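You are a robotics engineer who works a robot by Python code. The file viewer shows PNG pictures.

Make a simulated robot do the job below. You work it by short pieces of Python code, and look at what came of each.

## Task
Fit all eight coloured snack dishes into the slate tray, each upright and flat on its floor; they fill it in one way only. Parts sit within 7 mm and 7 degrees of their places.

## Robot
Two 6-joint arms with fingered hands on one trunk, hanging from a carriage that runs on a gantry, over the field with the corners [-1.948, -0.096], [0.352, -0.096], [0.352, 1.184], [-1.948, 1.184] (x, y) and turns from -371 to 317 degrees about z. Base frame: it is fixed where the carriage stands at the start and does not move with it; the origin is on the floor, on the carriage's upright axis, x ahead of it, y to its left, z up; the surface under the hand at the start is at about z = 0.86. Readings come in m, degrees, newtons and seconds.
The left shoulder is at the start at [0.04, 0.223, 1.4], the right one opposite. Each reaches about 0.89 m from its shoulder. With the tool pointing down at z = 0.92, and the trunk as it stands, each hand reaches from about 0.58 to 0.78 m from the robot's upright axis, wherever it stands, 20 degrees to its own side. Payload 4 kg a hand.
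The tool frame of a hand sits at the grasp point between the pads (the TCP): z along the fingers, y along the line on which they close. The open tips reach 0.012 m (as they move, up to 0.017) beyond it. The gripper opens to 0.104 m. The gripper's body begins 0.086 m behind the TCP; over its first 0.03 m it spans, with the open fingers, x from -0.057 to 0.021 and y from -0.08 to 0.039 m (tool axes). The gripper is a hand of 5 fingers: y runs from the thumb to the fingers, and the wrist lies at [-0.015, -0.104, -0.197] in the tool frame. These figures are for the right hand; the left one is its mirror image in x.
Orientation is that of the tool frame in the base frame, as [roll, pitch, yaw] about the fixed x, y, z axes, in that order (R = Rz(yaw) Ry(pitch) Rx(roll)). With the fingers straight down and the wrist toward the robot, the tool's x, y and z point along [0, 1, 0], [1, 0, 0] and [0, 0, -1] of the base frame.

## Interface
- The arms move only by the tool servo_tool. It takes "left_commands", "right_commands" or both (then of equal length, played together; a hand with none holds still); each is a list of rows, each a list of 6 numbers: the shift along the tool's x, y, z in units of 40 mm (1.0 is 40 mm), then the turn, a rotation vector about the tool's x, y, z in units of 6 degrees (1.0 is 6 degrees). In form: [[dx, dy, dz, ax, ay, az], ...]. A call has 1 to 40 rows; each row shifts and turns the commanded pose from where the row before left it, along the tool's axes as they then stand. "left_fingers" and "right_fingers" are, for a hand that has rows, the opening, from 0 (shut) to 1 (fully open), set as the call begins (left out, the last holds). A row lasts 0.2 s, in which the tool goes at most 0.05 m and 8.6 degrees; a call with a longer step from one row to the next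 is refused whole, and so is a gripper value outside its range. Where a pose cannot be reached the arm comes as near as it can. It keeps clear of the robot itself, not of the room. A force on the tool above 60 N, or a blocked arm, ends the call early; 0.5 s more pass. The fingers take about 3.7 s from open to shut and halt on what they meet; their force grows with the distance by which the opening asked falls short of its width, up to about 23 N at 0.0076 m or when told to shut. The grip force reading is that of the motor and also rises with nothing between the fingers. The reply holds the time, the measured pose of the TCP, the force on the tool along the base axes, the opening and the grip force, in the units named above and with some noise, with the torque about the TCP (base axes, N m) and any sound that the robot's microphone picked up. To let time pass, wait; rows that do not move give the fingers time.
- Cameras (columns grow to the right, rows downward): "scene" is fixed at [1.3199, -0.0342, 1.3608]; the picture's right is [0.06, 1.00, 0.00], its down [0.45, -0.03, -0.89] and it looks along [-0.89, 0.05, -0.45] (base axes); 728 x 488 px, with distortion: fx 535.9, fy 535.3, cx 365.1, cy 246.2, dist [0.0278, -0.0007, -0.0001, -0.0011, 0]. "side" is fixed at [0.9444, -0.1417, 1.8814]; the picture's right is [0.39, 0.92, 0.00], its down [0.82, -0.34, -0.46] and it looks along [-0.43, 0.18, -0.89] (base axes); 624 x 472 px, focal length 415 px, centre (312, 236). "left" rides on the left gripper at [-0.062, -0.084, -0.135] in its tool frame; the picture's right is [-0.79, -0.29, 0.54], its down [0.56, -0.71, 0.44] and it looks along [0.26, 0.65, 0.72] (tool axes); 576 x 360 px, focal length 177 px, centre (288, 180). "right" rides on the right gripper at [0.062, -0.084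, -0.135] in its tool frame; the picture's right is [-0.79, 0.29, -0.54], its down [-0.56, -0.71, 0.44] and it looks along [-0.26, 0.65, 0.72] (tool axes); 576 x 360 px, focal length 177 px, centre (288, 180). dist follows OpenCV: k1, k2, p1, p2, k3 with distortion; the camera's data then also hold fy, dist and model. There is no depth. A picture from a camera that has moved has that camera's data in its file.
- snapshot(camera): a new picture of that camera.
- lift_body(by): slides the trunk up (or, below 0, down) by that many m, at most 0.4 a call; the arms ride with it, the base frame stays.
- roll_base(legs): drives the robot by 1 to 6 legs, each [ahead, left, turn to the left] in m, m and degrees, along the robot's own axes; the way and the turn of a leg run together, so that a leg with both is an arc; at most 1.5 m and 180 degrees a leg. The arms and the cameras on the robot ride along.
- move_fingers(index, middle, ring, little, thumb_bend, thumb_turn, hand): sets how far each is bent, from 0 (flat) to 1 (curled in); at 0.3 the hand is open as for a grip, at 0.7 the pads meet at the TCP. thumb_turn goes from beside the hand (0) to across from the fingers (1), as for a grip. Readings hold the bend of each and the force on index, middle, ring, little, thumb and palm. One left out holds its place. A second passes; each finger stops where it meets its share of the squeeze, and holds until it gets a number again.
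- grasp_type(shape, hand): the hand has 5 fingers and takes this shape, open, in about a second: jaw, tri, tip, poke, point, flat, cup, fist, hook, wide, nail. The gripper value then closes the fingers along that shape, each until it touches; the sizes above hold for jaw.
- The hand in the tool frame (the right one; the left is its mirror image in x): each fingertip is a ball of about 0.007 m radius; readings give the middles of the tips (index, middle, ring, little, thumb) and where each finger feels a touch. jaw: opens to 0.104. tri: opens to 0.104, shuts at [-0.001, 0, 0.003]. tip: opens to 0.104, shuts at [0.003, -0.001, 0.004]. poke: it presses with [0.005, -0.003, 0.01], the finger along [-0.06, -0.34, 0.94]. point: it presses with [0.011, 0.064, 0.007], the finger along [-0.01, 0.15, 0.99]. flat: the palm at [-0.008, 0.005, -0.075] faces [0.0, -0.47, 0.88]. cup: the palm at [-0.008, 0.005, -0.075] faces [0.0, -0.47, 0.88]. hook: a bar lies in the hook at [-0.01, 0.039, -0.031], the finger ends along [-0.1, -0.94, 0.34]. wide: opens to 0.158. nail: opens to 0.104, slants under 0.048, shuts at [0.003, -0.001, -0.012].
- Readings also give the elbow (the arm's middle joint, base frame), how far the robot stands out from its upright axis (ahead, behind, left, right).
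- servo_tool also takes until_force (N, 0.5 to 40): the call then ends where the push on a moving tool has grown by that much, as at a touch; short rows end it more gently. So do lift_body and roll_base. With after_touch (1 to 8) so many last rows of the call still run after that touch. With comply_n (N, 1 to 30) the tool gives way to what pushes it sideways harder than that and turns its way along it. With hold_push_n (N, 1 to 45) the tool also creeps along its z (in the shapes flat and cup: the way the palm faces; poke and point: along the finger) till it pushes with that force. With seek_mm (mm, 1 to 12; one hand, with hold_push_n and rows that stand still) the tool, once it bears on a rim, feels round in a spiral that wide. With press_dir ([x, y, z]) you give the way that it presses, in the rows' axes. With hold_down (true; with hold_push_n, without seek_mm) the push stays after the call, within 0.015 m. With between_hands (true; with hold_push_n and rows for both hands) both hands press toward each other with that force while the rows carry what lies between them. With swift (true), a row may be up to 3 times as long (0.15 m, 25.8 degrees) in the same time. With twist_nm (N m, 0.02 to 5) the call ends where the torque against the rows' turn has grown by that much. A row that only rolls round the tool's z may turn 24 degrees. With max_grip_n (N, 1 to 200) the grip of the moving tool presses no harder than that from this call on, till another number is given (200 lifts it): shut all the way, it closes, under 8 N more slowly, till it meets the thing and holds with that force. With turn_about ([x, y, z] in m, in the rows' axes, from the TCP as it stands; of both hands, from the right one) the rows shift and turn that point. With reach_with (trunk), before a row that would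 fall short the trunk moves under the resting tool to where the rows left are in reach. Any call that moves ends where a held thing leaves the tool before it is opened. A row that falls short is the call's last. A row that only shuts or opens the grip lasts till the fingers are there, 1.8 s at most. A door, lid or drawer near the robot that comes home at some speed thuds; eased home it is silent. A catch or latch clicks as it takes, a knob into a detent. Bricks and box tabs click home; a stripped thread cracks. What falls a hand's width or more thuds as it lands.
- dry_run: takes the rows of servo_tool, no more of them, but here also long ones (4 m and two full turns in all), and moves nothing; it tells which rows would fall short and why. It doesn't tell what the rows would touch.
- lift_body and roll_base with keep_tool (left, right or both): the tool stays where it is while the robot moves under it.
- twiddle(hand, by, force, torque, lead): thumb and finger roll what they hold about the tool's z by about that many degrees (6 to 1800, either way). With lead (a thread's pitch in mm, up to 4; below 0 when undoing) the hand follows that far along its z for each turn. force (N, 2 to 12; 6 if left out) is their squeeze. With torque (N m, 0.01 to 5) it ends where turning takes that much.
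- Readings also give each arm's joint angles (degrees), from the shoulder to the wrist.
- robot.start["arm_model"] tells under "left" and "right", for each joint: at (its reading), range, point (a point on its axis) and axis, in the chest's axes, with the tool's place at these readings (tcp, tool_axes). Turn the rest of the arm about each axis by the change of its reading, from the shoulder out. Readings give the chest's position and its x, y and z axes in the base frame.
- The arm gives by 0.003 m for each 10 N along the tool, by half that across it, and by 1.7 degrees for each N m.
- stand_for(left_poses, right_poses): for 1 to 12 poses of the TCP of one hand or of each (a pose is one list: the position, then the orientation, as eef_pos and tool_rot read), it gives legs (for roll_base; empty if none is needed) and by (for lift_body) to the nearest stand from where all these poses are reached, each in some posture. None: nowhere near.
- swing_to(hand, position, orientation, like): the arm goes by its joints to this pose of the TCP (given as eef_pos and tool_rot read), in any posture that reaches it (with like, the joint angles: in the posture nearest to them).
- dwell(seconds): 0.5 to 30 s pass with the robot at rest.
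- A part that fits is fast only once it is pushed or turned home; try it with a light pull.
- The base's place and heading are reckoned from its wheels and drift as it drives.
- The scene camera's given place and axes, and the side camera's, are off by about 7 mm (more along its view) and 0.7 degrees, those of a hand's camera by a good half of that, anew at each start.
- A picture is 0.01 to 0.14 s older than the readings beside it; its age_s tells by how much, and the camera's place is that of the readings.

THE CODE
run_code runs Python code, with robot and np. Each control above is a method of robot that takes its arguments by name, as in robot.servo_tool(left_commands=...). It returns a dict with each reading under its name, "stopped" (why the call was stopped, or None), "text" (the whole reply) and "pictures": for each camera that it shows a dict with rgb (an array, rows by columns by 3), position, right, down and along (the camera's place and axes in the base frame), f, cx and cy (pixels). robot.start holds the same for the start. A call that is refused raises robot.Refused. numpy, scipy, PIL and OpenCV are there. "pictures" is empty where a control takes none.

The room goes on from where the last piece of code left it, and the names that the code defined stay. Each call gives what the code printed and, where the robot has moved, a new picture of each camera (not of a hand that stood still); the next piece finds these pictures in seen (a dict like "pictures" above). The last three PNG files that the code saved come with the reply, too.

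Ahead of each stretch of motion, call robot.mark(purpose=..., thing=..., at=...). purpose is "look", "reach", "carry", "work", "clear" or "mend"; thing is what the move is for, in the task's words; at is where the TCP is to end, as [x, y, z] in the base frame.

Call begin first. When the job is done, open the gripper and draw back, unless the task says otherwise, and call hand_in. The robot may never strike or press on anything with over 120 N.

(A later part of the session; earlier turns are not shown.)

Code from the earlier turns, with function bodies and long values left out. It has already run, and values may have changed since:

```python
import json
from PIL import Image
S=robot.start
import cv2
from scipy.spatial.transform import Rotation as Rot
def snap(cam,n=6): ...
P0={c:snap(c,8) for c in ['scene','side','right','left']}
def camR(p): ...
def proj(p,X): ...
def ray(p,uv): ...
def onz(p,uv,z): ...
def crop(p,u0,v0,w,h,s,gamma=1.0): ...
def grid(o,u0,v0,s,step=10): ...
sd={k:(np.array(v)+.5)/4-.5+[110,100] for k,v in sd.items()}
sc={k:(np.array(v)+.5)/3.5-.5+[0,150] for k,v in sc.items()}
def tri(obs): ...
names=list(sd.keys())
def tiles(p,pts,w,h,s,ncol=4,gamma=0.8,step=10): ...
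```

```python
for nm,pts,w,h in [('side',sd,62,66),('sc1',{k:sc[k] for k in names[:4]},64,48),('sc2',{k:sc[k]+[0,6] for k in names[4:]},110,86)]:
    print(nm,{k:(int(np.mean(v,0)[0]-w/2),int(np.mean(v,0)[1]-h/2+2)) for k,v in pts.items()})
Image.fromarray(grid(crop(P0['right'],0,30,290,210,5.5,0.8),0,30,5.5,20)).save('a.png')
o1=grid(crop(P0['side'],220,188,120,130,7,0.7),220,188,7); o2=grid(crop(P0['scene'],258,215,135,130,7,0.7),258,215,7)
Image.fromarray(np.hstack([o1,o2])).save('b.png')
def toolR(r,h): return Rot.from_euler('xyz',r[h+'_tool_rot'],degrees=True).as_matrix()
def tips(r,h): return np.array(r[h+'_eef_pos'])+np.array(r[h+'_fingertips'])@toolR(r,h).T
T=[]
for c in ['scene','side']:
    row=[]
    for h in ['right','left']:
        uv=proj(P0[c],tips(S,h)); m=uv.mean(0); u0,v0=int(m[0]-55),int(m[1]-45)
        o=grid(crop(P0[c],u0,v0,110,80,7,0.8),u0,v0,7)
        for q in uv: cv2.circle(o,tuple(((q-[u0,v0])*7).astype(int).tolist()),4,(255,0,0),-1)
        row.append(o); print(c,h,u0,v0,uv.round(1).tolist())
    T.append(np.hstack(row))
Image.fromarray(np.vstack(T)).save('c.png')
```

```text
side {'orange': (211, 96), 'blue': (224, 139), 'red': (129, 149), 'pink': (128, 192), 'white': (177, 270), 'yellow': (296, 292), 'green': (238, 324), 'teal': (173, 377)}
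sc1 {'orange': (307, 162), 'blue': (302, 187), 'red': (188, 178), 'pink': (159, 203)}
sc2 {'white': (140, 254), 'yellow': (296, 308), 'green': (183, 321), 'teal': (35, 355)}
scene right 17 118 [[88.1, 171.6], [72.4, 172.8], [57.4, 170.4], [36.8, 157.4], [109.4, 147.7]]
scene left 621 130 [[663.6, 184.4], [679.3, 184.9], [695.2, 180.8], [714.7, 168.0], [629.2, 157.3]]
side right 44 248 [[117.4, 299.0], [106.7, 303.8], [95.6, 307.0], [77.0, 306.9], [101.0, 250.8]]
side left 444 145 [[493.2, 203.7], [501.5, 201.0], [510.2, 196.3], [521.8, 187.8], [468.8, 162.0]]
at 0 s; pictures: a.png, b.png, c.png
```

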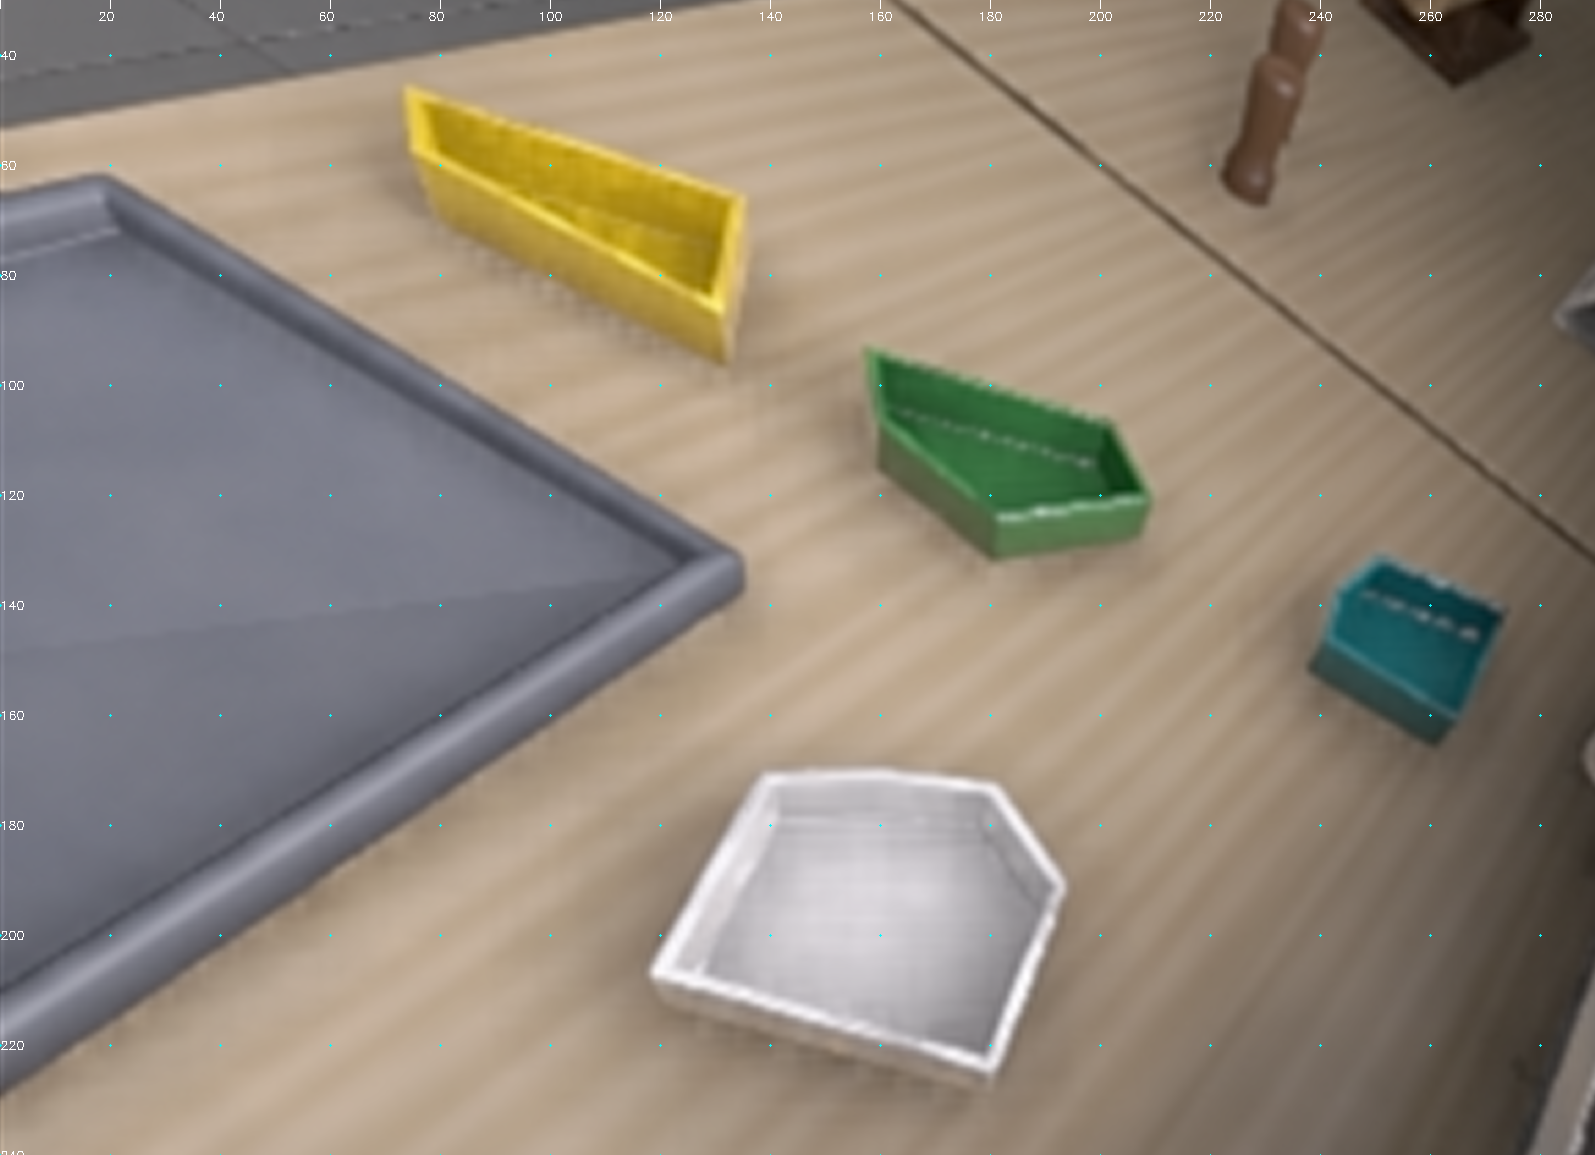

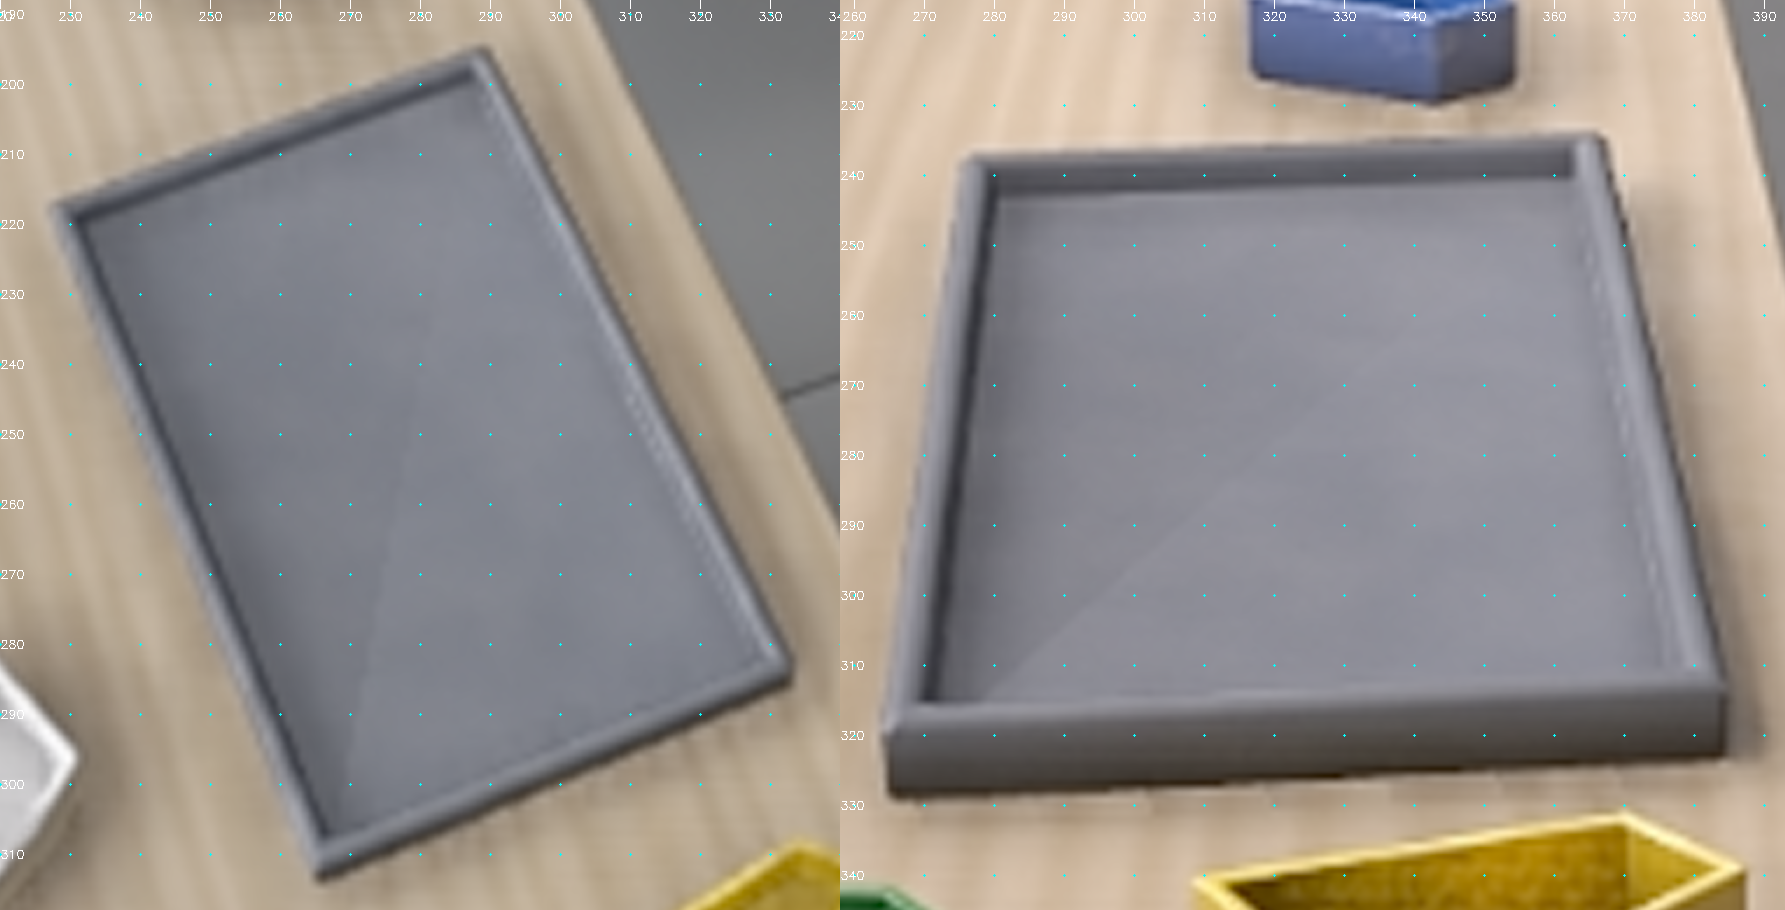

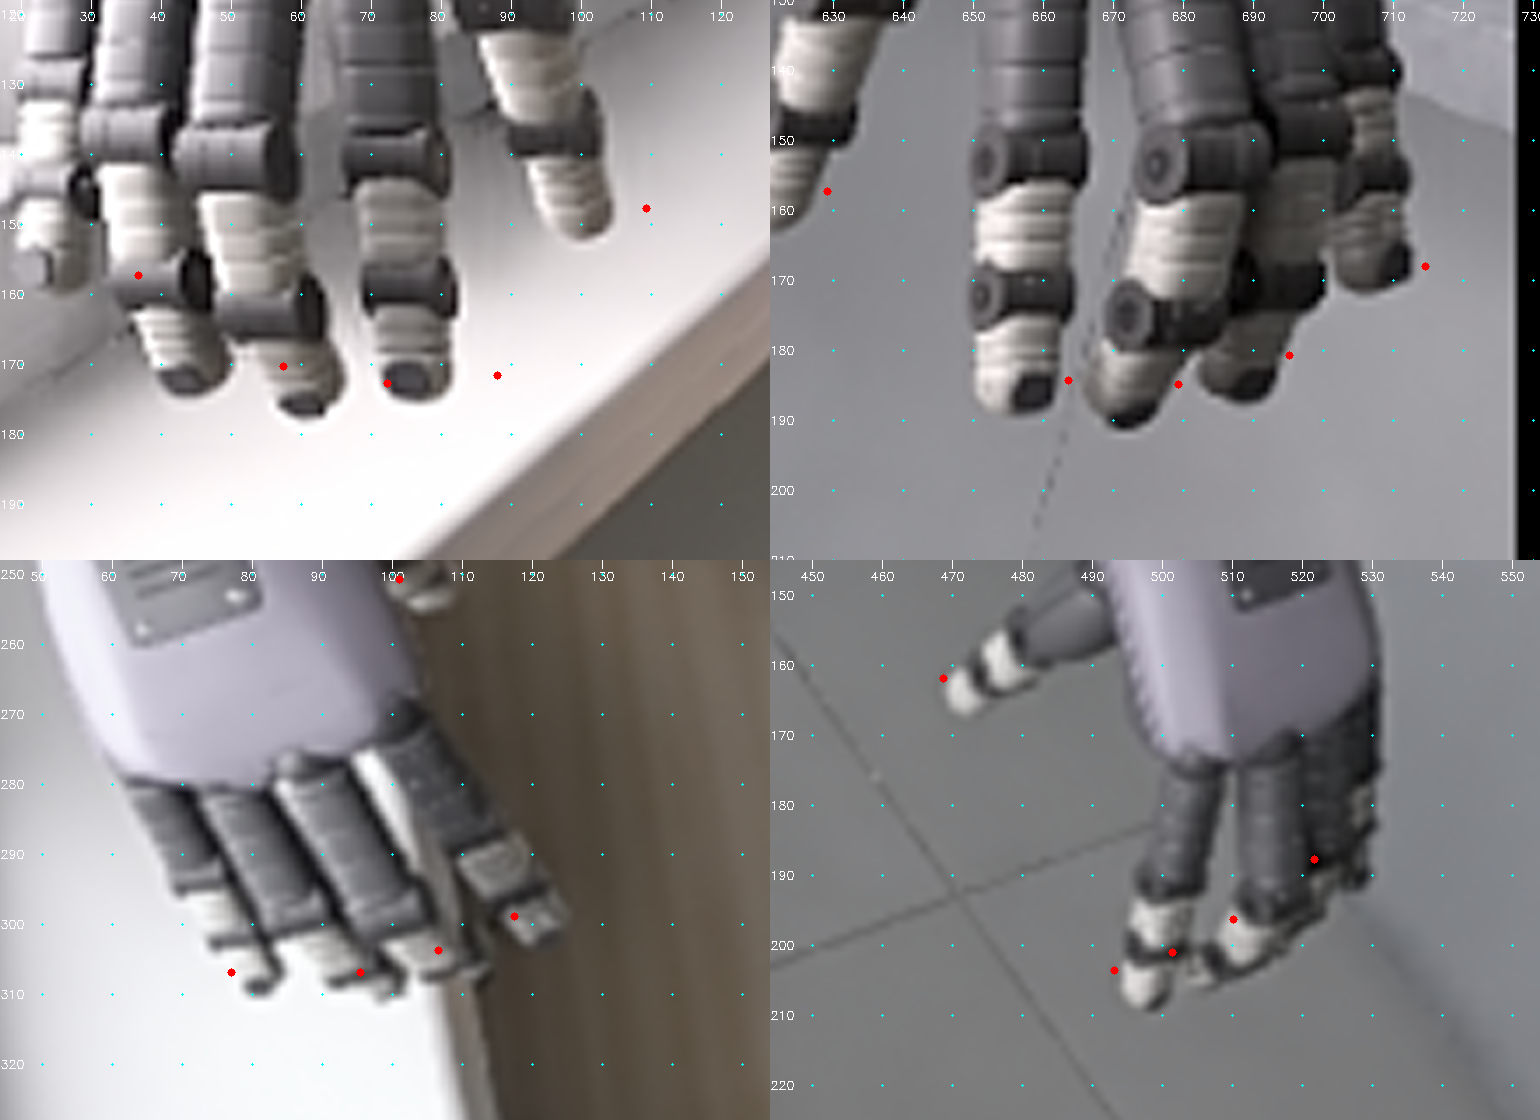

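```python
from scipy.optimize import least_squares
OBS=[] # (view, name, idx, level, uv, sigma)
def add(view,name,org,off,s,top,bot={},sig=0.4):
    for i,q in enumerate(top):
        if q is not None: OBS.append((view,name,i,'t',(np.array(q)-off)/s+org,sig))
    for i,q in bot.items(): OBS.append((view,name,i-1,'b',(np.array(q)-off)/s+org,sig*1.5))
add('side','orange',(211,96),(0,0),7,[(148,155),(298,194),(307,250),(108,279)],{3:(310,290),4:(120,325)})
add('side','blue',(224,139),(434,0),7,[(524,158),(640,122),(774,246),(728,291),(574,292)],{3:(776,280),4:(732,326),5:(585,326)})
add('side','red',(129,149),(868,0),7,[(982,185),(1199,130),(1162,256),(1003,314)],{2:(1213,168),3:(1177,290),4:(1024,347)})
add('side','pink',(128,192),(1302,0),7,[(1388,202),(1506,108),(1607,143),(1610,303),(1480,338)],{4:(1626,331),5:(1505,368)})
add('side','white',(177,270),(0,462),7,[(40,649),(265,512),(379,646),(272,798),(143,792)])
add('side','yellow',(296,292),(434,462),7,[(481,715),(700,573),(787,598),(651,834)])
add('side','green',(238,324),(868,462),7,[(994,601),(1153,557),(1257,602),(1094,836),(963,806)])
add('side','teal',(173,377),(1302,462),7,[(1338,636),(1560,521),(1617,602),(1640,732),(1441,925)])
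add('scene','orange',(307,162),(0,0),12,[(314,187),(567,257),(545,306),(128,295)],{3:(545,442),4:(135,430)})
add('scene','blue',(302,187),(768,0),12,[(950,174),(1218,172),(1398,336),(1260,374),(938,328)],{3:(1398,478),4:(1260,517),5:(945,468)})
add('scene','red',(188,178),(0,576),12,[(226,784),(688,787),(495,902),(128,910)],{2:(695,918),3:(508,1034)})
add('scene','pink',(159,203),(768,576),12,[(938,778),(1252,724),(1412,780),(1236,966),(932,966)],{3:(1428,925),4:(1258,1112),5:(958,1112)})
add('scene','white',(140,254),(0,0),7,[(184,179),(568,134),(622,264),(362,360),(201,318)],{3:(630,360),4:(374,461),5:(216,418)})
add('scene','yellow',(296,308),(770,0),7,[(856,228),(1290,161),(1412,216),(1056,396)],{1:(862,335),3:(1411,320),4:(1058,508)})
add('scene','green',(183,321),(0,602),7,[(303,738),(577,746),(702,825),(256,1009),(81,934)],{3:(709,937),4:(273,1127),5:(102,1048)})
add('scene','teal',(35,355),(770,602),7,[(962,722),(1388,681),(1388,795),(1279,945),(765,1088)],{4:(1312,1062)})
add('right','yellow',(0,30),(0,0),5.5,[(722,312),(411,151),(403,85),(746,197)],{1:(727,365)})
add('right','green',(0,30),(0,0),5.5,[(997,520),(877,418),(864,346),(1113,423),(1152,502)],{1:(997,560),2:(880,467),5:(1142,537)})
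add('right','white',(0,30),(0,0),5.5,[(995,1073),(650,975),(762,773),(996,784),(1067,885)])
add('right','teal',(0,30),(0,0),5.5,[(1459,715),(1322,640),(1336,593),(1378,556),(1505,610)])
TIPS=[]
def addtip(view,X,org,off,s,d,sig=1.0):
    for i,q in d.items(): TIPS.append((view,X[i],(np.array(q)-off)/s+org,sig))
addtip('scene',tips(S,'right'),(17,118),(0,0),7,{0:(408,368),1:(305,383),2:(190,362),3:(52,262),4:(580,207)})
addtip('scene',tips(S,'left'),(621,130),(770,0),7,{0:(1018,380),1:(1125,393),2:(1238,368),3:(1370,260)})
addtip('side',tips(S,'right'),(44,248),(0,560),7,{0:(542,918),3:(260,975),4:(428,590)})
addtip('side',tips(S,'left'),(444,145),(770,560),7,{0:(1145,988),4:(965,695)})
def corr(p,d):
    # d: shift (camera axes), rotvec (camera axes)
    R=camR(p); q=dict(p); q['position']=p['position']+d[:3]@R
    R2=(R.T@Rot.from_rotvec(d[3:6]).as_matrix()).T
    q['right'],q['down'],q['along']=R2; q['cx']=p['cx']-0.5; q['cy']=p['cy']-0.5
    return q
nv={k:len(sd[k]) for k in names}
def unpack(x):
    D={c:x[6*i:6*i+6] for i,c in enumerate(['scene','side','right'])}
    zb,zt=x[18:20]; V={};j=20
    for k in names: V[k]=x[j:j+2*nv[k]].reshape(-1,2); j+=2*nv[k]
    return D,zb,zt,V
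def res(x):
    D,zb,zt,V=unpack(x); C={c:corr(P0[c],D[c]) for c in D}; r=[]
    for v,k,i,l,uv,s in OBS: r+=list((proj(C[v],[*V[k][i],zt if l=='t' else zb])[0]-uv)/s)
    for v,X,uv,s in TIPS: r+=list((proj(C[v],X)[0]-uv)/s)
    for c in D:
        f=0.55 if c=='right' else 1
        r+=list(D[c]/(f*np.array([.005,.005,.008,.009,.009,.009])))
    r.append((zb-0.86)/0.008)
    return np.array(r)
x0=np.r_[np.zeros(18),0.86,0.89,np.concatenate([onz(P0['side'],sd[k],0.89)[:,:2].ravel() for k in names])]
sol=least_squares(res,x0,loss='soft_l1',x_scale=0.01)
D,zb,zt,V=unpack(sol.x); C={c:corr(P0[c],D[c]) for c in D}
print(D,zb,zt,np.std(sol.fun))
cov=np.linalg.inv(sol.jac.T@sol.jac); print(np.sqrt(np.diag(cov))[:30])
for v,X,uv,s in TIPS: print(v,(proj(C[v],X)[0]-uv).round(1))
def area(P): return 0.5*np.sum(P[:,0]*np.roll(P[:,1],-1)-P[:,1]*np.roll(P[:,0],-1))
def desc(P):
    e=np.roll(P,-1,0)-P; L=np.linalg.norm(e,axis=1); u=e/L[:,None]
    a=np.degrees(np.arccos(-(u*np.roll(u,1,0)).sum(1)))
    return (L*1000).round(1),a.round(1)
for k in names: print(k,V[k].mean(0),round(area(V[k])*1e6),*desc(V[k]))
print(sum(area(V[k]) for k in names)*1e6)
# tray
for nm,a,b in [('far-left',(48,205),(965,155)),('far-right',(488,44),(1600,132)),('near-right',(795,662),(1727,688)),('near-left',(314,868),(882,728))]:
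    print(nm,*tri([(C['side'],np.array(a)/7+[220,188]),(C['scene'],(np.array(b)-[840,0])/7+[258,215])]))
print('bottom',onz(C['scene'],(np.array([(889,799),(1726,758)])-[840,0])/7+[258,215],zb))
print('floor',onz(C['scene'],(np.array([(997,198),(1577,178)])-[840,0])/7+[258,215],zb+0.005),onz(C['side'],np.array([(88,232),(478,82)])/7+[220,188],zb+0.005),onz(C['right'],np.array([(120,231)])/5.5+[0,30],zb+0.005))
```

```text
{'scene': array([ 0.0051,  0.0044,  0.0065,  0.0077,  0.0081, -0.0012]), 'side': array([-0.0045, -0.001 ,  0.0008,  0.0034, -0.0054, -0.0036]), 'right': array([-0.0006,  0.0007, -0.0056,  0.0039, -0.0037, -0.0026])} 0.8652276598959081 0.8924817074288408 0.6614514396115272
[0.0028 0.0012 0.0009 0.0014 0.0028 0.0012 0.0048 0.0035 0.0014 0.0037 0.0044 0.0022 0.0014 0.002  0.0017 0.0037 0.0032 0.0027 0.0013 0.0013 0.0045
 0.0016 0.0042 0.0015 0.0039 0.0013 0.0041 0.0013 0.0035 0.0012]
scene [1.  0.4]
scene [-0.3 -0.6]
scene [ 0.9 -0.1]
scene [-0.5  1. ]
scene [-1.1 -0.2]
scene [-0.4  0.7]
scene [-0.1 -0.6]
scene [-0.3 -1.1]
scene [0.2 1.6]
side [0.  0.5]
side [0.1 0.1]
side [ 0.1 -0.8]
side [ 0.1 -0.5]
side [ 1.2 -0.6]
orange [ 0.0218 -0.0056] -4135 [72.3 32.9 87.7 75.9] [ 79.2 120.2  91.5  69.1]
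blue [ 0.1947 -0.022 ] -6036 [51.9 88.6 29.7 63.2 74.7] [ 90.1 111.3  99.7 127.6 111.4]
red [ 0.1234 -0.2861] -4929 [90.9 64.3 67.2 66.9] [ 90.5  67.4 119.1  83. ]
pink [ 0.2626 -0.3214] -6155 [56.1 45.6 73.8 50.  78.4] [101.1 112.7 119.9  98.9 107.4]
white [ 0.5297 -0.2563] -7565 [90.9 68.9 64.2 44.9 68.1] [ 84.8  97.5 107.4 117.3 133. ]
yellow [ 0.6939 -0.0046] -4320 [91.8 31.6 91.9 68.9] [ 66.7 127.3  77.2  88.8]
green [ 0.713  -0.1595] -5512 [56.  38.4 92.2 43.9 67.1] [111.1 141.5  78.  113.5  95.9]
teal [ 0.7665 -0.333 ] -6282 [74.4 32.9 39.5 76.3 92.4] [ 90.  102.5 155.3 118.7  73.6]
-44933.306992275895
far-left [ 0.3095 -0.1433  0.8816] [array([ 0.1, -0.1]), array([-0.2,  0. ])]
far-right [0.3061 0.0448 0.8829] [array([-0.2,  0.1]), array([ 0.3, -0.1])]
near-right [0.6001 0.0531 0.8792] [array([-0.1,  0. ]), array([ 0.2, -0. ])]
near-left [ 0.6068 -0.1366  0.8806] [array([-0.2,  0.1]), array([ 0.3, -0. ])]
bottom [[ 0.6124 -0.1361  0.8652]
 [ 0.6077  0.0522  0.8652]]
floor [[ 0.3153 -0.134   0.8702]
 [ 0.3112  0.037   0.8702]] [[ 0.3205 -0.1325  0.8702]
 [ 0.3138  0.0374  0.8702]] [[0.5946 0.0436 0.8702]]
at 0 s; pictures: none, as the robot has not moved
```

```python
import itertools,time
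def centroid(P):
    Q=np.roll(P,-1,0); c=P[:,0]*Q[:,1]-Q[:,0]*P[:,1]; return ((P+Q)*c[:,None]).sum(0)/(3*c.sum())
def normals(P): # P clockwise -> outward normals
    e=np.roll(P,-1,0)-P; u=e/np.linalg.norm(e,axis=1)[:,None]; return np.c_[-u[:,1],u[:,0]]
def offset(P,d):
    n=normals(P); m=np.roll(n,1,0); return P+d*(n+m)/(1+(n*m).sum(1))[:,None]
def R2(a): return np.array([[np.cos(a),-np.sin(a)],[np.sin(a),np.cos(a)]])
def sep(A,B):
    nA=normals(A);nB=normals(B)
    s1=((B@nA.T)-(A*nA).sum(1)).min(0).max(); s2=((A@nB.T)-(B*nB).sum(1)).min(0).max(); return max(s1,s2)
SH={k:(V[k]-centroid(V[k]))*1000 for k in names}
EX={k:offset(SH[k],1.3) for k in names}
W_,H_=282,171
rect=np.array([[0,0],[0,H_],[W_,H_],[W_,0]],float)
tol=5
sols=[]
def inside(P): return P[:,0].min()>-tol and P[:,1].min()>-tol and P[:,0].max()<W_+tol and P[:,1].max()<H_+tol
def ptin(P,q): return (((q-P)*normals(P)).sum(1)).max()
def rec(placed):
    if len(placed)==8: sols.append(dict(placed)); return
    # walk along the wall clockwise: first free point
    start=None
    for w in range(4):
        a,b=rect[w],rect[(w+1)%4]; L=np.linalg.norm(b-a); u=(b-a)/L; n=np.array([u[1],-u[0]]); t=0
        iv=[]
        for k,(P,_,_) in placed.items():
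            m=np.abs((P-a)@n)<7
            if m.sum()>=2: s=(P[m]-a)@u; iv.append((s.min(),s.max()))
        for s0,s1 in sorted(iv):
            if s0<t+8: t=max(t,s1)
        if t<L-10: start=[(a+u*t,u)];break
    if start is None:
        start=[]
        for k,(P,_,_) in placed.items():
            for i in range(len(P)):
                e=P[i-1]-P[i]; start.append((P[i],e/np.linalg.norm(e)))
    for q,u in start:
        for k in names:
            if k in placed: continue
            E=EX[k]
            for i in range(len(E)):
                e=E[(i+1)%len(E)]-E[i]; a=np.arctan2(u[1],u[0])-np.arctan2(e[1],e[0])
                P=E@R2(a).T; t=q-P[i]; P=P+t
                if inside(P) and all(sep(P,Q)>-tol for Q,_,_ in placed.values()):
                    placed[k]=(P,a,t); rec(placed); del placed[k]
t0=time.time(); rec({}); print(len(sols),time.time()-t0)
col={'orange':(240,130,40),'blue':(40,80,200),'red':(190,30,30),'pink':(220,110,160),'white':(230,230,230),'yellow':(230,200,30),'green':(40,150,50),'teal':(20,130,140)}
T=[]
for s in sols[:8]:
    o=np.zeros((400,620,3),np.uint8)
    for k,(P,a,t) in s.items():
        Q=SH[k]@R2(a).T+t; cv2.fillPoly(o,[np.c_[Q[:,0]*2+25,375-Q[:,1]*2].astype(np.int32)],col[k])
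    T.append(o)
if T:
    if len(T)%2: T.append(T[0]*0)
    Image.fromarray(np.vstack([np.hstack(T[i:i+2]) for i in range(0,len(T),2)])).save('a.png')
```

```text
2 1.2881813049316406
at 0 s; pictures: a.png
```

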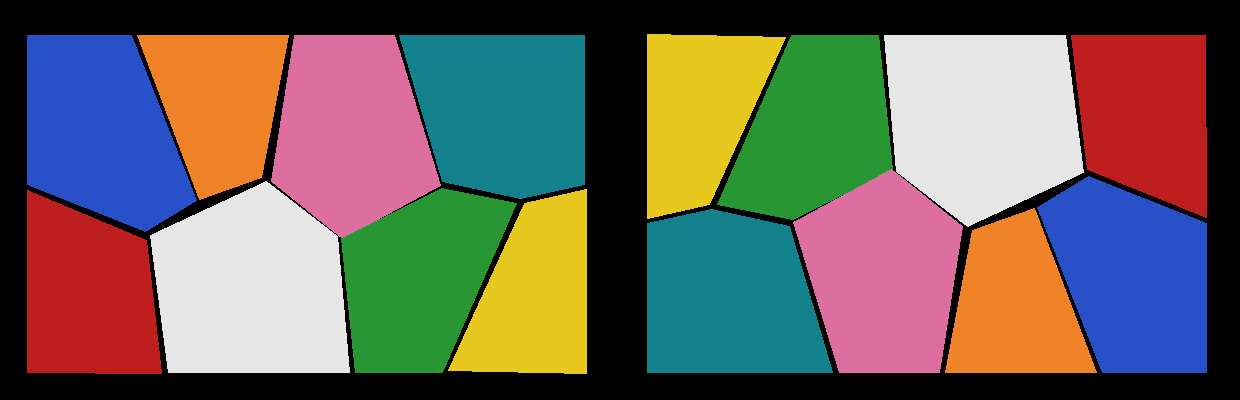

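```python
import os; print(os.cpu_count())
s0=sols[0]
for k in names: print(k,round((np.degrees(s0[k][1])+180)%360-180,1),s0[k][0].round(0).tolist())
Image.fromarray(np.hstack([grid(crop(P0['scene'],0,0,420,420,2.2,1.3),0,0,2.2,40),grid(crop(P0['side'],0,10,300,462,2,1.3),0,10,2,40)])).save('a.png')
```

```text
2
orange -149.0 [[133.0, 171.0], [119.0, 98.0], [86.0, 86.0], [54.0, 171.0]]
blue -89.0 [[0.0, 171.0], [54.0, 171.0], [87.0, 87.0], [60.0, 71.0], [0.0, 94.0]]
red 4.1 [[0.0, 0.0], [0.0, 94.0], [62.0, 68.0], [70.0, -1.0]]
pink 93.4 [[210.0, 94.0], [159.0, 67.0], [122.0, 96.0], [133.0, 171.0], [186.0, 171.0]]
white 77.8 [[164.0, 0.0], [70.0, 0.0], [61.0, 70.0], [121.0, 98.0], [158.0, 70.0]]
yellow -35.8 [[210.0, 1.0], [249.0, 87.0], [282.0, 94.0], [282.0, -1.0]]
green -56.2 [[157.0, 69.0], [208.0, 95.0], [248.0, 87.0], [210.0, 0.0], [164.0, -0.0]]
teal 174.7 [[281.0, 171.0], [281.0, 94.0], [248.0, 87.0], [208.0, 95.0], [186.0, 171.0]]
at 0 s; pictures: a.png
```

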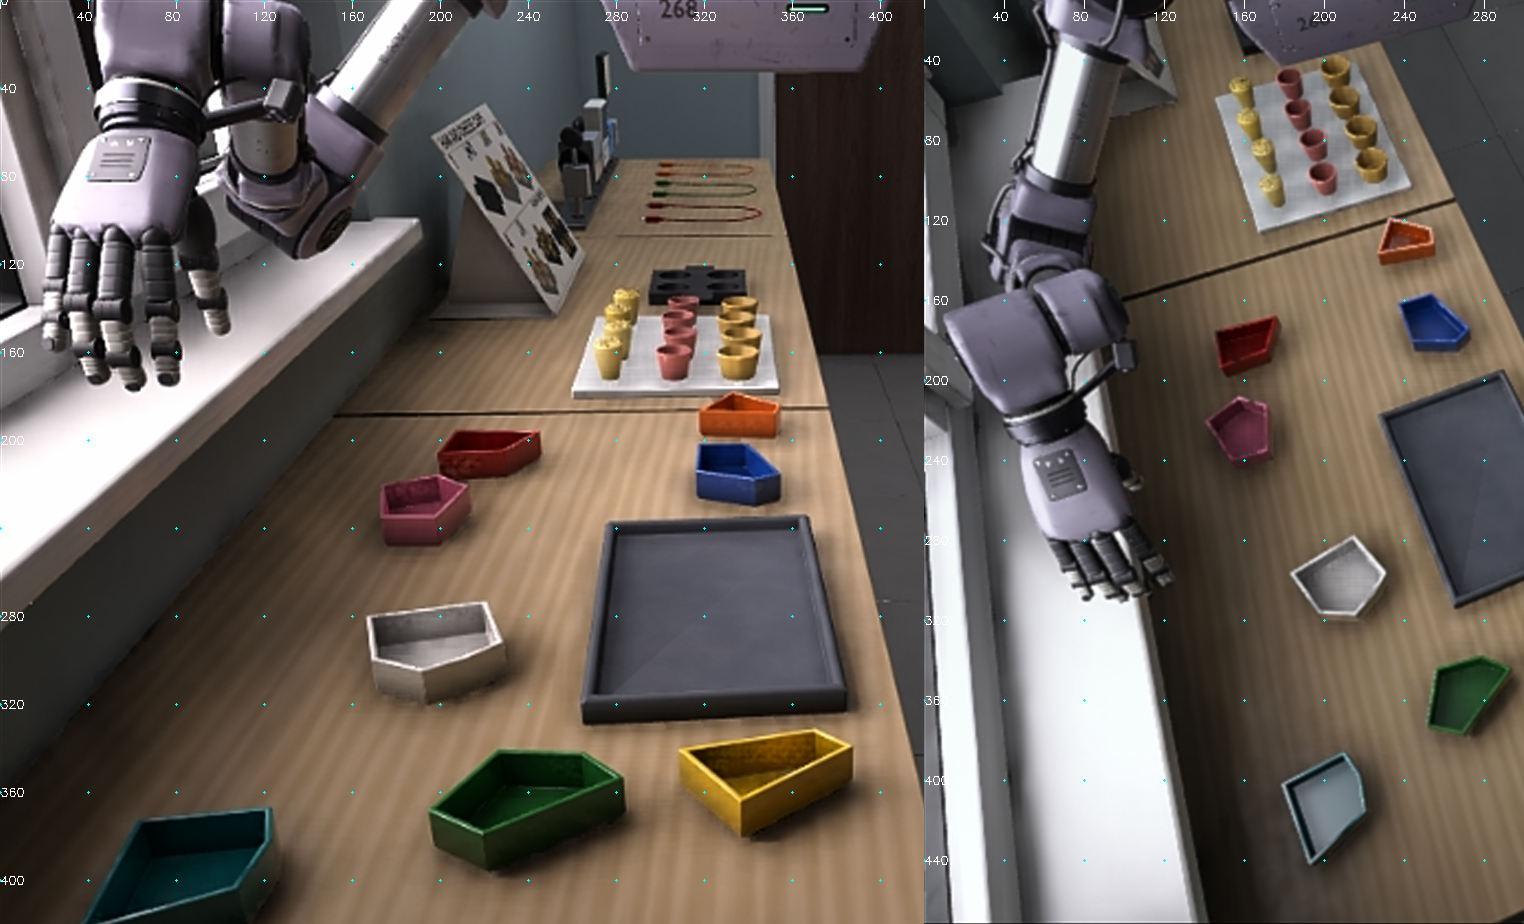

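```python
def plane(p,a,b):
    d=ray(p,[a,b]); n=np.cross(d[0],d[1]); n/=np.linalg.norm(n); return n,n@p['position']
n1,d1=plane(C['scene'],np.array([0,578])/2.2,np.array([422,220])/2.2)
n2,d2=plane(C['side'],np.array([216,600])/2+[0,10],np.array([279,922])/2+[0,10])
for x in [0,0.4,0.8]:
    print('sill',x,np.linalg.solve([n1[1:],n2[1:]],[d1-n1[0]*x,d2-n2[0]*x]))
print('sill end',onz(C['scene'],np.array([422,220])/2.2,1.05))
print('table back edge',onz(C['scene'],np.array([(335,415),(0,765)])/2.2,zb),'front',onz(C['scene'],np.array([(828,408),(920,780)])/2.2,zb))
print('trunk',tri([(C['scene'],np.array([630,68])/2.2),(C['side'],np.array([1280-924,66])/2+[0,10])]))
print('sign foot',onz(C['scene'],np.array([(557,316),(428,319)])/2.2,zb))
print('window',onz(C['side'],np.array([(1022-924,922),(985-924,400)])/2+[0,10],1.05))
# tiling model. nodes
N0={'A':(0,0),'B':(0,171),'C':(282,171),'D':(282,0),'l':(0,94),'r':(282,94),'t1':(54,171),'t2':(133,171),'t3':(186,171),'b1':(70,0),'b2':(164,0),'b3':(210,0),
    'i1':(61,70),'i2':(86,86),'i3':(121,97),'i4':(158,69),'i5':(208,95),'i6':(248,87)}
CELL={'orange':['t2','i3','i2','t1'],'blue':['B','t1','i2','i1','l'],'red':['A','l','i1','b1'],'pink':['i5','i4','i3','t2','t3'],
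'white':['b2','b1','i1','i2','i3','i4'],'yellow':['b3','i6','r','D'],'green':['i4','i5','i6','b3','b2'],'teal':['C','r','i6','i5','t3']}
def nodes(g):
    W,H=g[:2]; N={'A':(0,0),'B':(0,H),'C':(W,H),'D':(W,0),'l':(0,g[2]),'r':(W,g[3])}
    for i in range(3): N['t%d'%(i+1)]=(g[4+i],H); N['b%d'%(i+1)]=(g[7+i],0)
    for i in range(6): N['i%d'%(i+1)]=(g[10+2*i],g[11+2*i])
    return N
def cells(g):
    N=nodes(g); return {k:offset(np.array([N[n] for n in CELL[k]],float)-np.array(g[:2])/2,-g[22]) for k in names}
g0=np.array([282,171,94,94,54,133,186,70,164,210,61,70,86,86,121,97,158,69,208,95,248,87,1.3])/1000
def unpack2(x):
    D={c:x[6*i:6*i+6] for i,c in enumerate(['scene','side','right'])}
    zb,zt=x[18:20]; g=x[20:43]; CE=cells(g); PO={k:x[43+3*i:46+3*i] for i,k in enumerate(names)}
    V={k:(CE[k]-centroid(CE[k]))@R2(PO[k][2]).T+PO[k][:2] for k in names}
    return D,zb,zt,g,PO,V
def res2(x):
    D,zb,zt,g,PO,V=unpack2(x); C={c:corr(P0[c],D[c]) for c in D}; r=[]
    for v,k,i,l,uv,s in OBS:
        if k=='white' and i>2: i+=1
        r+=list((proj(C[v],[*V[k][i],zt if l=='t' else zb])[0]-uv)/s)
    for v,X,uv,s in TIPS: r+=list((proj(C[v],X)[0]-uv)/s)
    for c in D:
        f=0.55 if c=='right' else 1
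        r+=list(D[c]/(f*np.array([.005,.005,.008,.009,.009,.009])))
    r.append((zb-0.86)/0.008)
    return np.array(r)
x0=np.r_[sol.x[:20],g0,np.concatenate([[*centroid(V[k]),-s0[k][1]] for k in names])]
sol2=least_squares(res2,x0,loss='soft_l1',x_scale=0.01)
D,zb,zt,g,PO,V2=unpack2(sol2.x); C={c:corr(P0[c],D[c]) for c in D}
print(D,zb,zt,np.std(sol2.fun)); print(g*1000); print(np.sqrt(np.diag(np.linalg.inv(sol2.jac.T@sol2.jac)))[20:43]*1000)
for k in names: print(k,PO[k][:2],np.degrees(PO[k][2]))
```

```text
sill 0 [-0.4492  1.0224]
sill 0.4 [-0.4448  1.0287]
sill 0.8 [-0.4403  1.035 ]
sill end [[-0.2538 -0.4108  1.05  ]]
table back edge [[-0.0407 -0.4906  0.8652]
 [ 0.6342 -0.5165  0.8652]] front [[-0.0366  0.0943  0.8652]
 [ 0.6901  0.0933  0.8652]]
trunk (array([ 0.0675, -0.1135,  1.2565]), [array([ 0.2, -0. ]), array([-0.2,  0.1])])
sign foot [[-0.4661 -0.282   0.8652]
 [-0.4565 -0.4716  0.8652]]
window [[ 0.7896 -0.581   1.05  ]
 [ 0.2207 -0.5638  1.05  ]]
{'scene': array([ 0.0051,  0.0038,  0.0064,  0.007 ,  0.0081, -0.0012]), 'side': array([-0.0053, -0.0023,  0.0011,  0.0018, -0.0046, -0.0037]), 'right': array([-0.0004,  0.0006, -0.0049,  0.0043, -0.0043, -0.0023])} 0.8652572869120105 0.8925558718739048 0.7068482314922626
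[280.1573 170.5072  94.0076  93.969   54.2108 133.094  184.942   69.5136 162.924  208.7724  60.3148  69.4995  87.0061  86.0955 119.998   97.5537
 156.3353  68.9536 207.323   94.8431 246.9289  86.4002   1.2193]
[4.4979 2.3489 1.5823 1.3301 1.2194 2.3744 3.1005 1.3912 2.4151 3.2038 1.1602 1.1229 1.5842 1.535  1.9333 1.444  2.3506 1.0988 3.1663 1.2256 3.7273
 1.0964 0.5794]
orange [ 0.0219 -0.0107] 148.83438341053625
blue [ 0.1922 -0.0244] 89.06497930603581
red [ 0.1228 -0.2866] -4.810188539507234
pink [ 0.2651 -0.3225] -92.65472034653992
white [ 0.5256 -0.2553] -77.89125824195904
yellow [ 0.6968 -0.0097] 35.268692679856464
green [ 0.7148 -0.1607] -303.5521076313183
teal [ 0.769  -0.3416] -174.8098775785663
at 0 s; pictures: none, as the robot has not moved
```

```python
AM=S['arm_model']; JI=[0,1,3,4,5,6]
ARM={h:dict(at=np.radians(np.array(AM[h]['at'])[JI]),rng=np.radians(np.array(AM[h]['range'])[JI]),pt=np.array(AM[h]['point'])[JI],
  ax=(lambda a:a/np.linalg.norm(a,axis=1)[:,None])(np.array(AM[h]['axis'])[JI]),tcp=np.array(AM[h]['tcp']),R=Rot.from_matrix(np.array(AM[h]['tool_axes']).T).as_matrix()) for h in AM}
def skew(a): return np.array([[0,-a[2],a[1]],[a[2],0,-a[0]],[-a[1],a[0],0]])
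def fk(h,q):
    A=ARM[h]; q=np.atleast_2d(q); n=len(q); R=np.tile(np.eye(3),(n,1,1)); t=np.zeros((n,3)); PT=[];AX=[]
    for j in range(6):
        PT.append(R@A['pt'][j]+t); AX.append(R@A['ax'][j])
        K=skew(A['ax'][j]); d=(q[:,j]-A['at'][j])[:,None,None]; Rj=np.eye(3)+np.sin(d)*K+(1-np.cos(d))*(K@K)
        R=R@Rj; t=PT[-1]-R@A['pt'][j]
    return R@A['tcp']+t,R@A['R'],np.stack(PT,1),np.stack(AX,1)
def ik(h,p,Rt,q0,it=25,lim=True):
    A=ARM[h]; p=np.atleast_2d(p); q=np.array(np.broadcast_to(q0,(len(p),6)),float)
    for i in range(it+1):
        x,R,PT,AX=fk(h,q); E=Rt@R.transpose(0,2,1)
        w=Rot.from_matrix(E).as_rotvec(); e=np.c_[p-x,0.3*w]
        if i==it: break
        J=np.concatenate([np.cross(AX,x[:,None]-PT),0.3*AX],2).transpose(0,2,1)
        dq=np.linalg.solve(J.transpose(0,2,1)@J+1e-4*np.eye(6),(J.transpose(0,2,1)@e[:,:,None]))[:,:,0]
        m=np.abs(dq).max(1,keepdims=True); q=q+dq*np.minimum(1,0.4/np.maximum(m,1e-9))
        if lim: q=np.clip(q,A['rng'][:,0],A['rng'][:,1])
    return q,np.linalg.norm(e,axis=1)
def Rpsi(psi):
    a=np.radians(np.atleast_1d(psi)); c,s=np.cos(a),np.sin(a); z=0*a
    R=np.stack([np.stack([-s,c,z],-1),np.stack([c,s,z],-1),np.stack([z,z,z-1],-1)],-1)
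    return R if np.ndim(psi) else R[0]
xs=np.arange(0.1,0.85,0.1); ys=np.arange(0.2,-0.75,-0.1)
for dz in [-0.52,-0.42,-0.32]:
    G=np.array([[x,y,dz] for x in xs for y in ys]); p0=np.degrees(np.arctan2(G[:,1]+0.223,G[:,0]+0.2))
    q,e=ik('right',G,Rpsi(p0),ARM['right']['at'],60)
    out=[]
    PS=np.arange(-180,181,10)
    ok=np.zeros((len(G),len(PS)),bool)
    for sg in [1,-1]:
        qq=q.copy()
        for d in range(0,19):
            qq,e=ik('right',G,Rpsi(np.full(len(G),sg*d*10.)),qq,25); ok[:,18+sg*d]=e<1e-3
    print('dz',dz,'cols y',ys.round(1))
    def rs(o):
        s='';i=0
        while i<len(o):
            if o[i]:
                j=i
                while j+1<len(o) and o[j+1]: j+=1
                s+='%d:%d,'%(PS[i]/10,PS[j]/10); i=j
            i+=1
        return s
    for i,x in enumerate(xs): print('%.1f'%x,' '.join('%-14s'%rs(ok[i*len(ys)+j]) for j in range(len(ys))))
```

```text
dz -0.52 cols y [ 0.2  0.1  0.  -0.1 -0.2 -0.3 -0.4 -0.5 -0.6 -0.7]
0.1                                                             2:12,          -14:-4,8:14,   -14:-6,        -14:-8,        -13:-13,       -18:-14,      
0.2                               6:11,          8:10,          1:11,          -13:13,        -13:3,         -13:-4,        -17:-7,        -18:-7,       
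0.3                                              6:10,          0:11,          -13:12,        -12:13,        -13:13,        -16:14,        -17:3,        
0.4                                              4:11,          -13:-12,-2:11, -13:11,        -13:12,        -15:13,        -17:6,         -13:1,        
0.5                               7:14,          2:16,          -16:18,        -17:17,        -16:11,        -14:7,         -12:3,         -8:-2,        
0.6                               4:8,           -2:9,          -9:9,          -10:7,         -10:5,         -9:2,          -2:-2,                       
0.7                                              -1:2,          -3:3,          -4:1,                                                                     
0.8                                                                                                                                                      
dz -0.42 cols y [ 0.2  0.1  0.  -0.1 -0.2 -0.3 -0.4 -0.5 -0.6 -0.7]
0.1                                                                                           -11:-8,                                                    
0.2                                                                            -12:-12,11:14, -10:-4,13:16,  -12:-11,       12:18,         -18:-17,      
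0.3                               7:10,          3:10,          2:9,           -11:12,        -10:-2,8:13,   -10:-6,8:13,   -12:-10,6:7,   -15:-10,3:7,  
0.4                               6:11,          6:8,           0:9,           -11:10,        -10:11,        -11:0,4:10,    -13:-3,2:10,   -15:4,        
0.5                               11:11,         4:10,          -11:-10,-2:9,  -11:10,        -12:10,        -14:10,        -14:5,         -11:1,        
0.6                               6:11,          1:11,          -12:11,        -13:10,        -12:8,         -11:5,         -9:1,                        
0.7                               2:5,           -5:6,          -6:6,          -7:4,          -7:3,          -1:-1,                                      
0.8                                                                                                                                                      
dz -0.32 cols y [ 0.2  0.1  0.  -0.1 -0.2 -0.3 -0.4 -0.5 -0.6 -0.7]
0.1                                                                                                                                                      
0.2                                                                                                                                                      
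0.3                                              5:8,                          -10:-10,10:12, 12:13,         -11:-10,13:18, 11:16,         -18:-14,6:8,  
0.4                               7:7,           3:8,           1:7,           -9:10,         -7:-2,6:10,    -7:-6,7:10,    -10:-8,5:5,    -14:-8,2:5,   
0.5                                              5:6,           -1:7,          -9:8,          -9:9,          -10:8,         -16:-16,-13:7, -13:2,        
0.6                               7:12,          2:10,          -10:9,         -11:9,         -14:-14,-12:9, -13:6,         -11:3,         -7:-2,        
0.7                               4:7,           -3:7,          -8:7,          -9:6,          -8:4,          -7:1,                                       
0.8
at 0 s; pictures: none, as the robot has not moved
```

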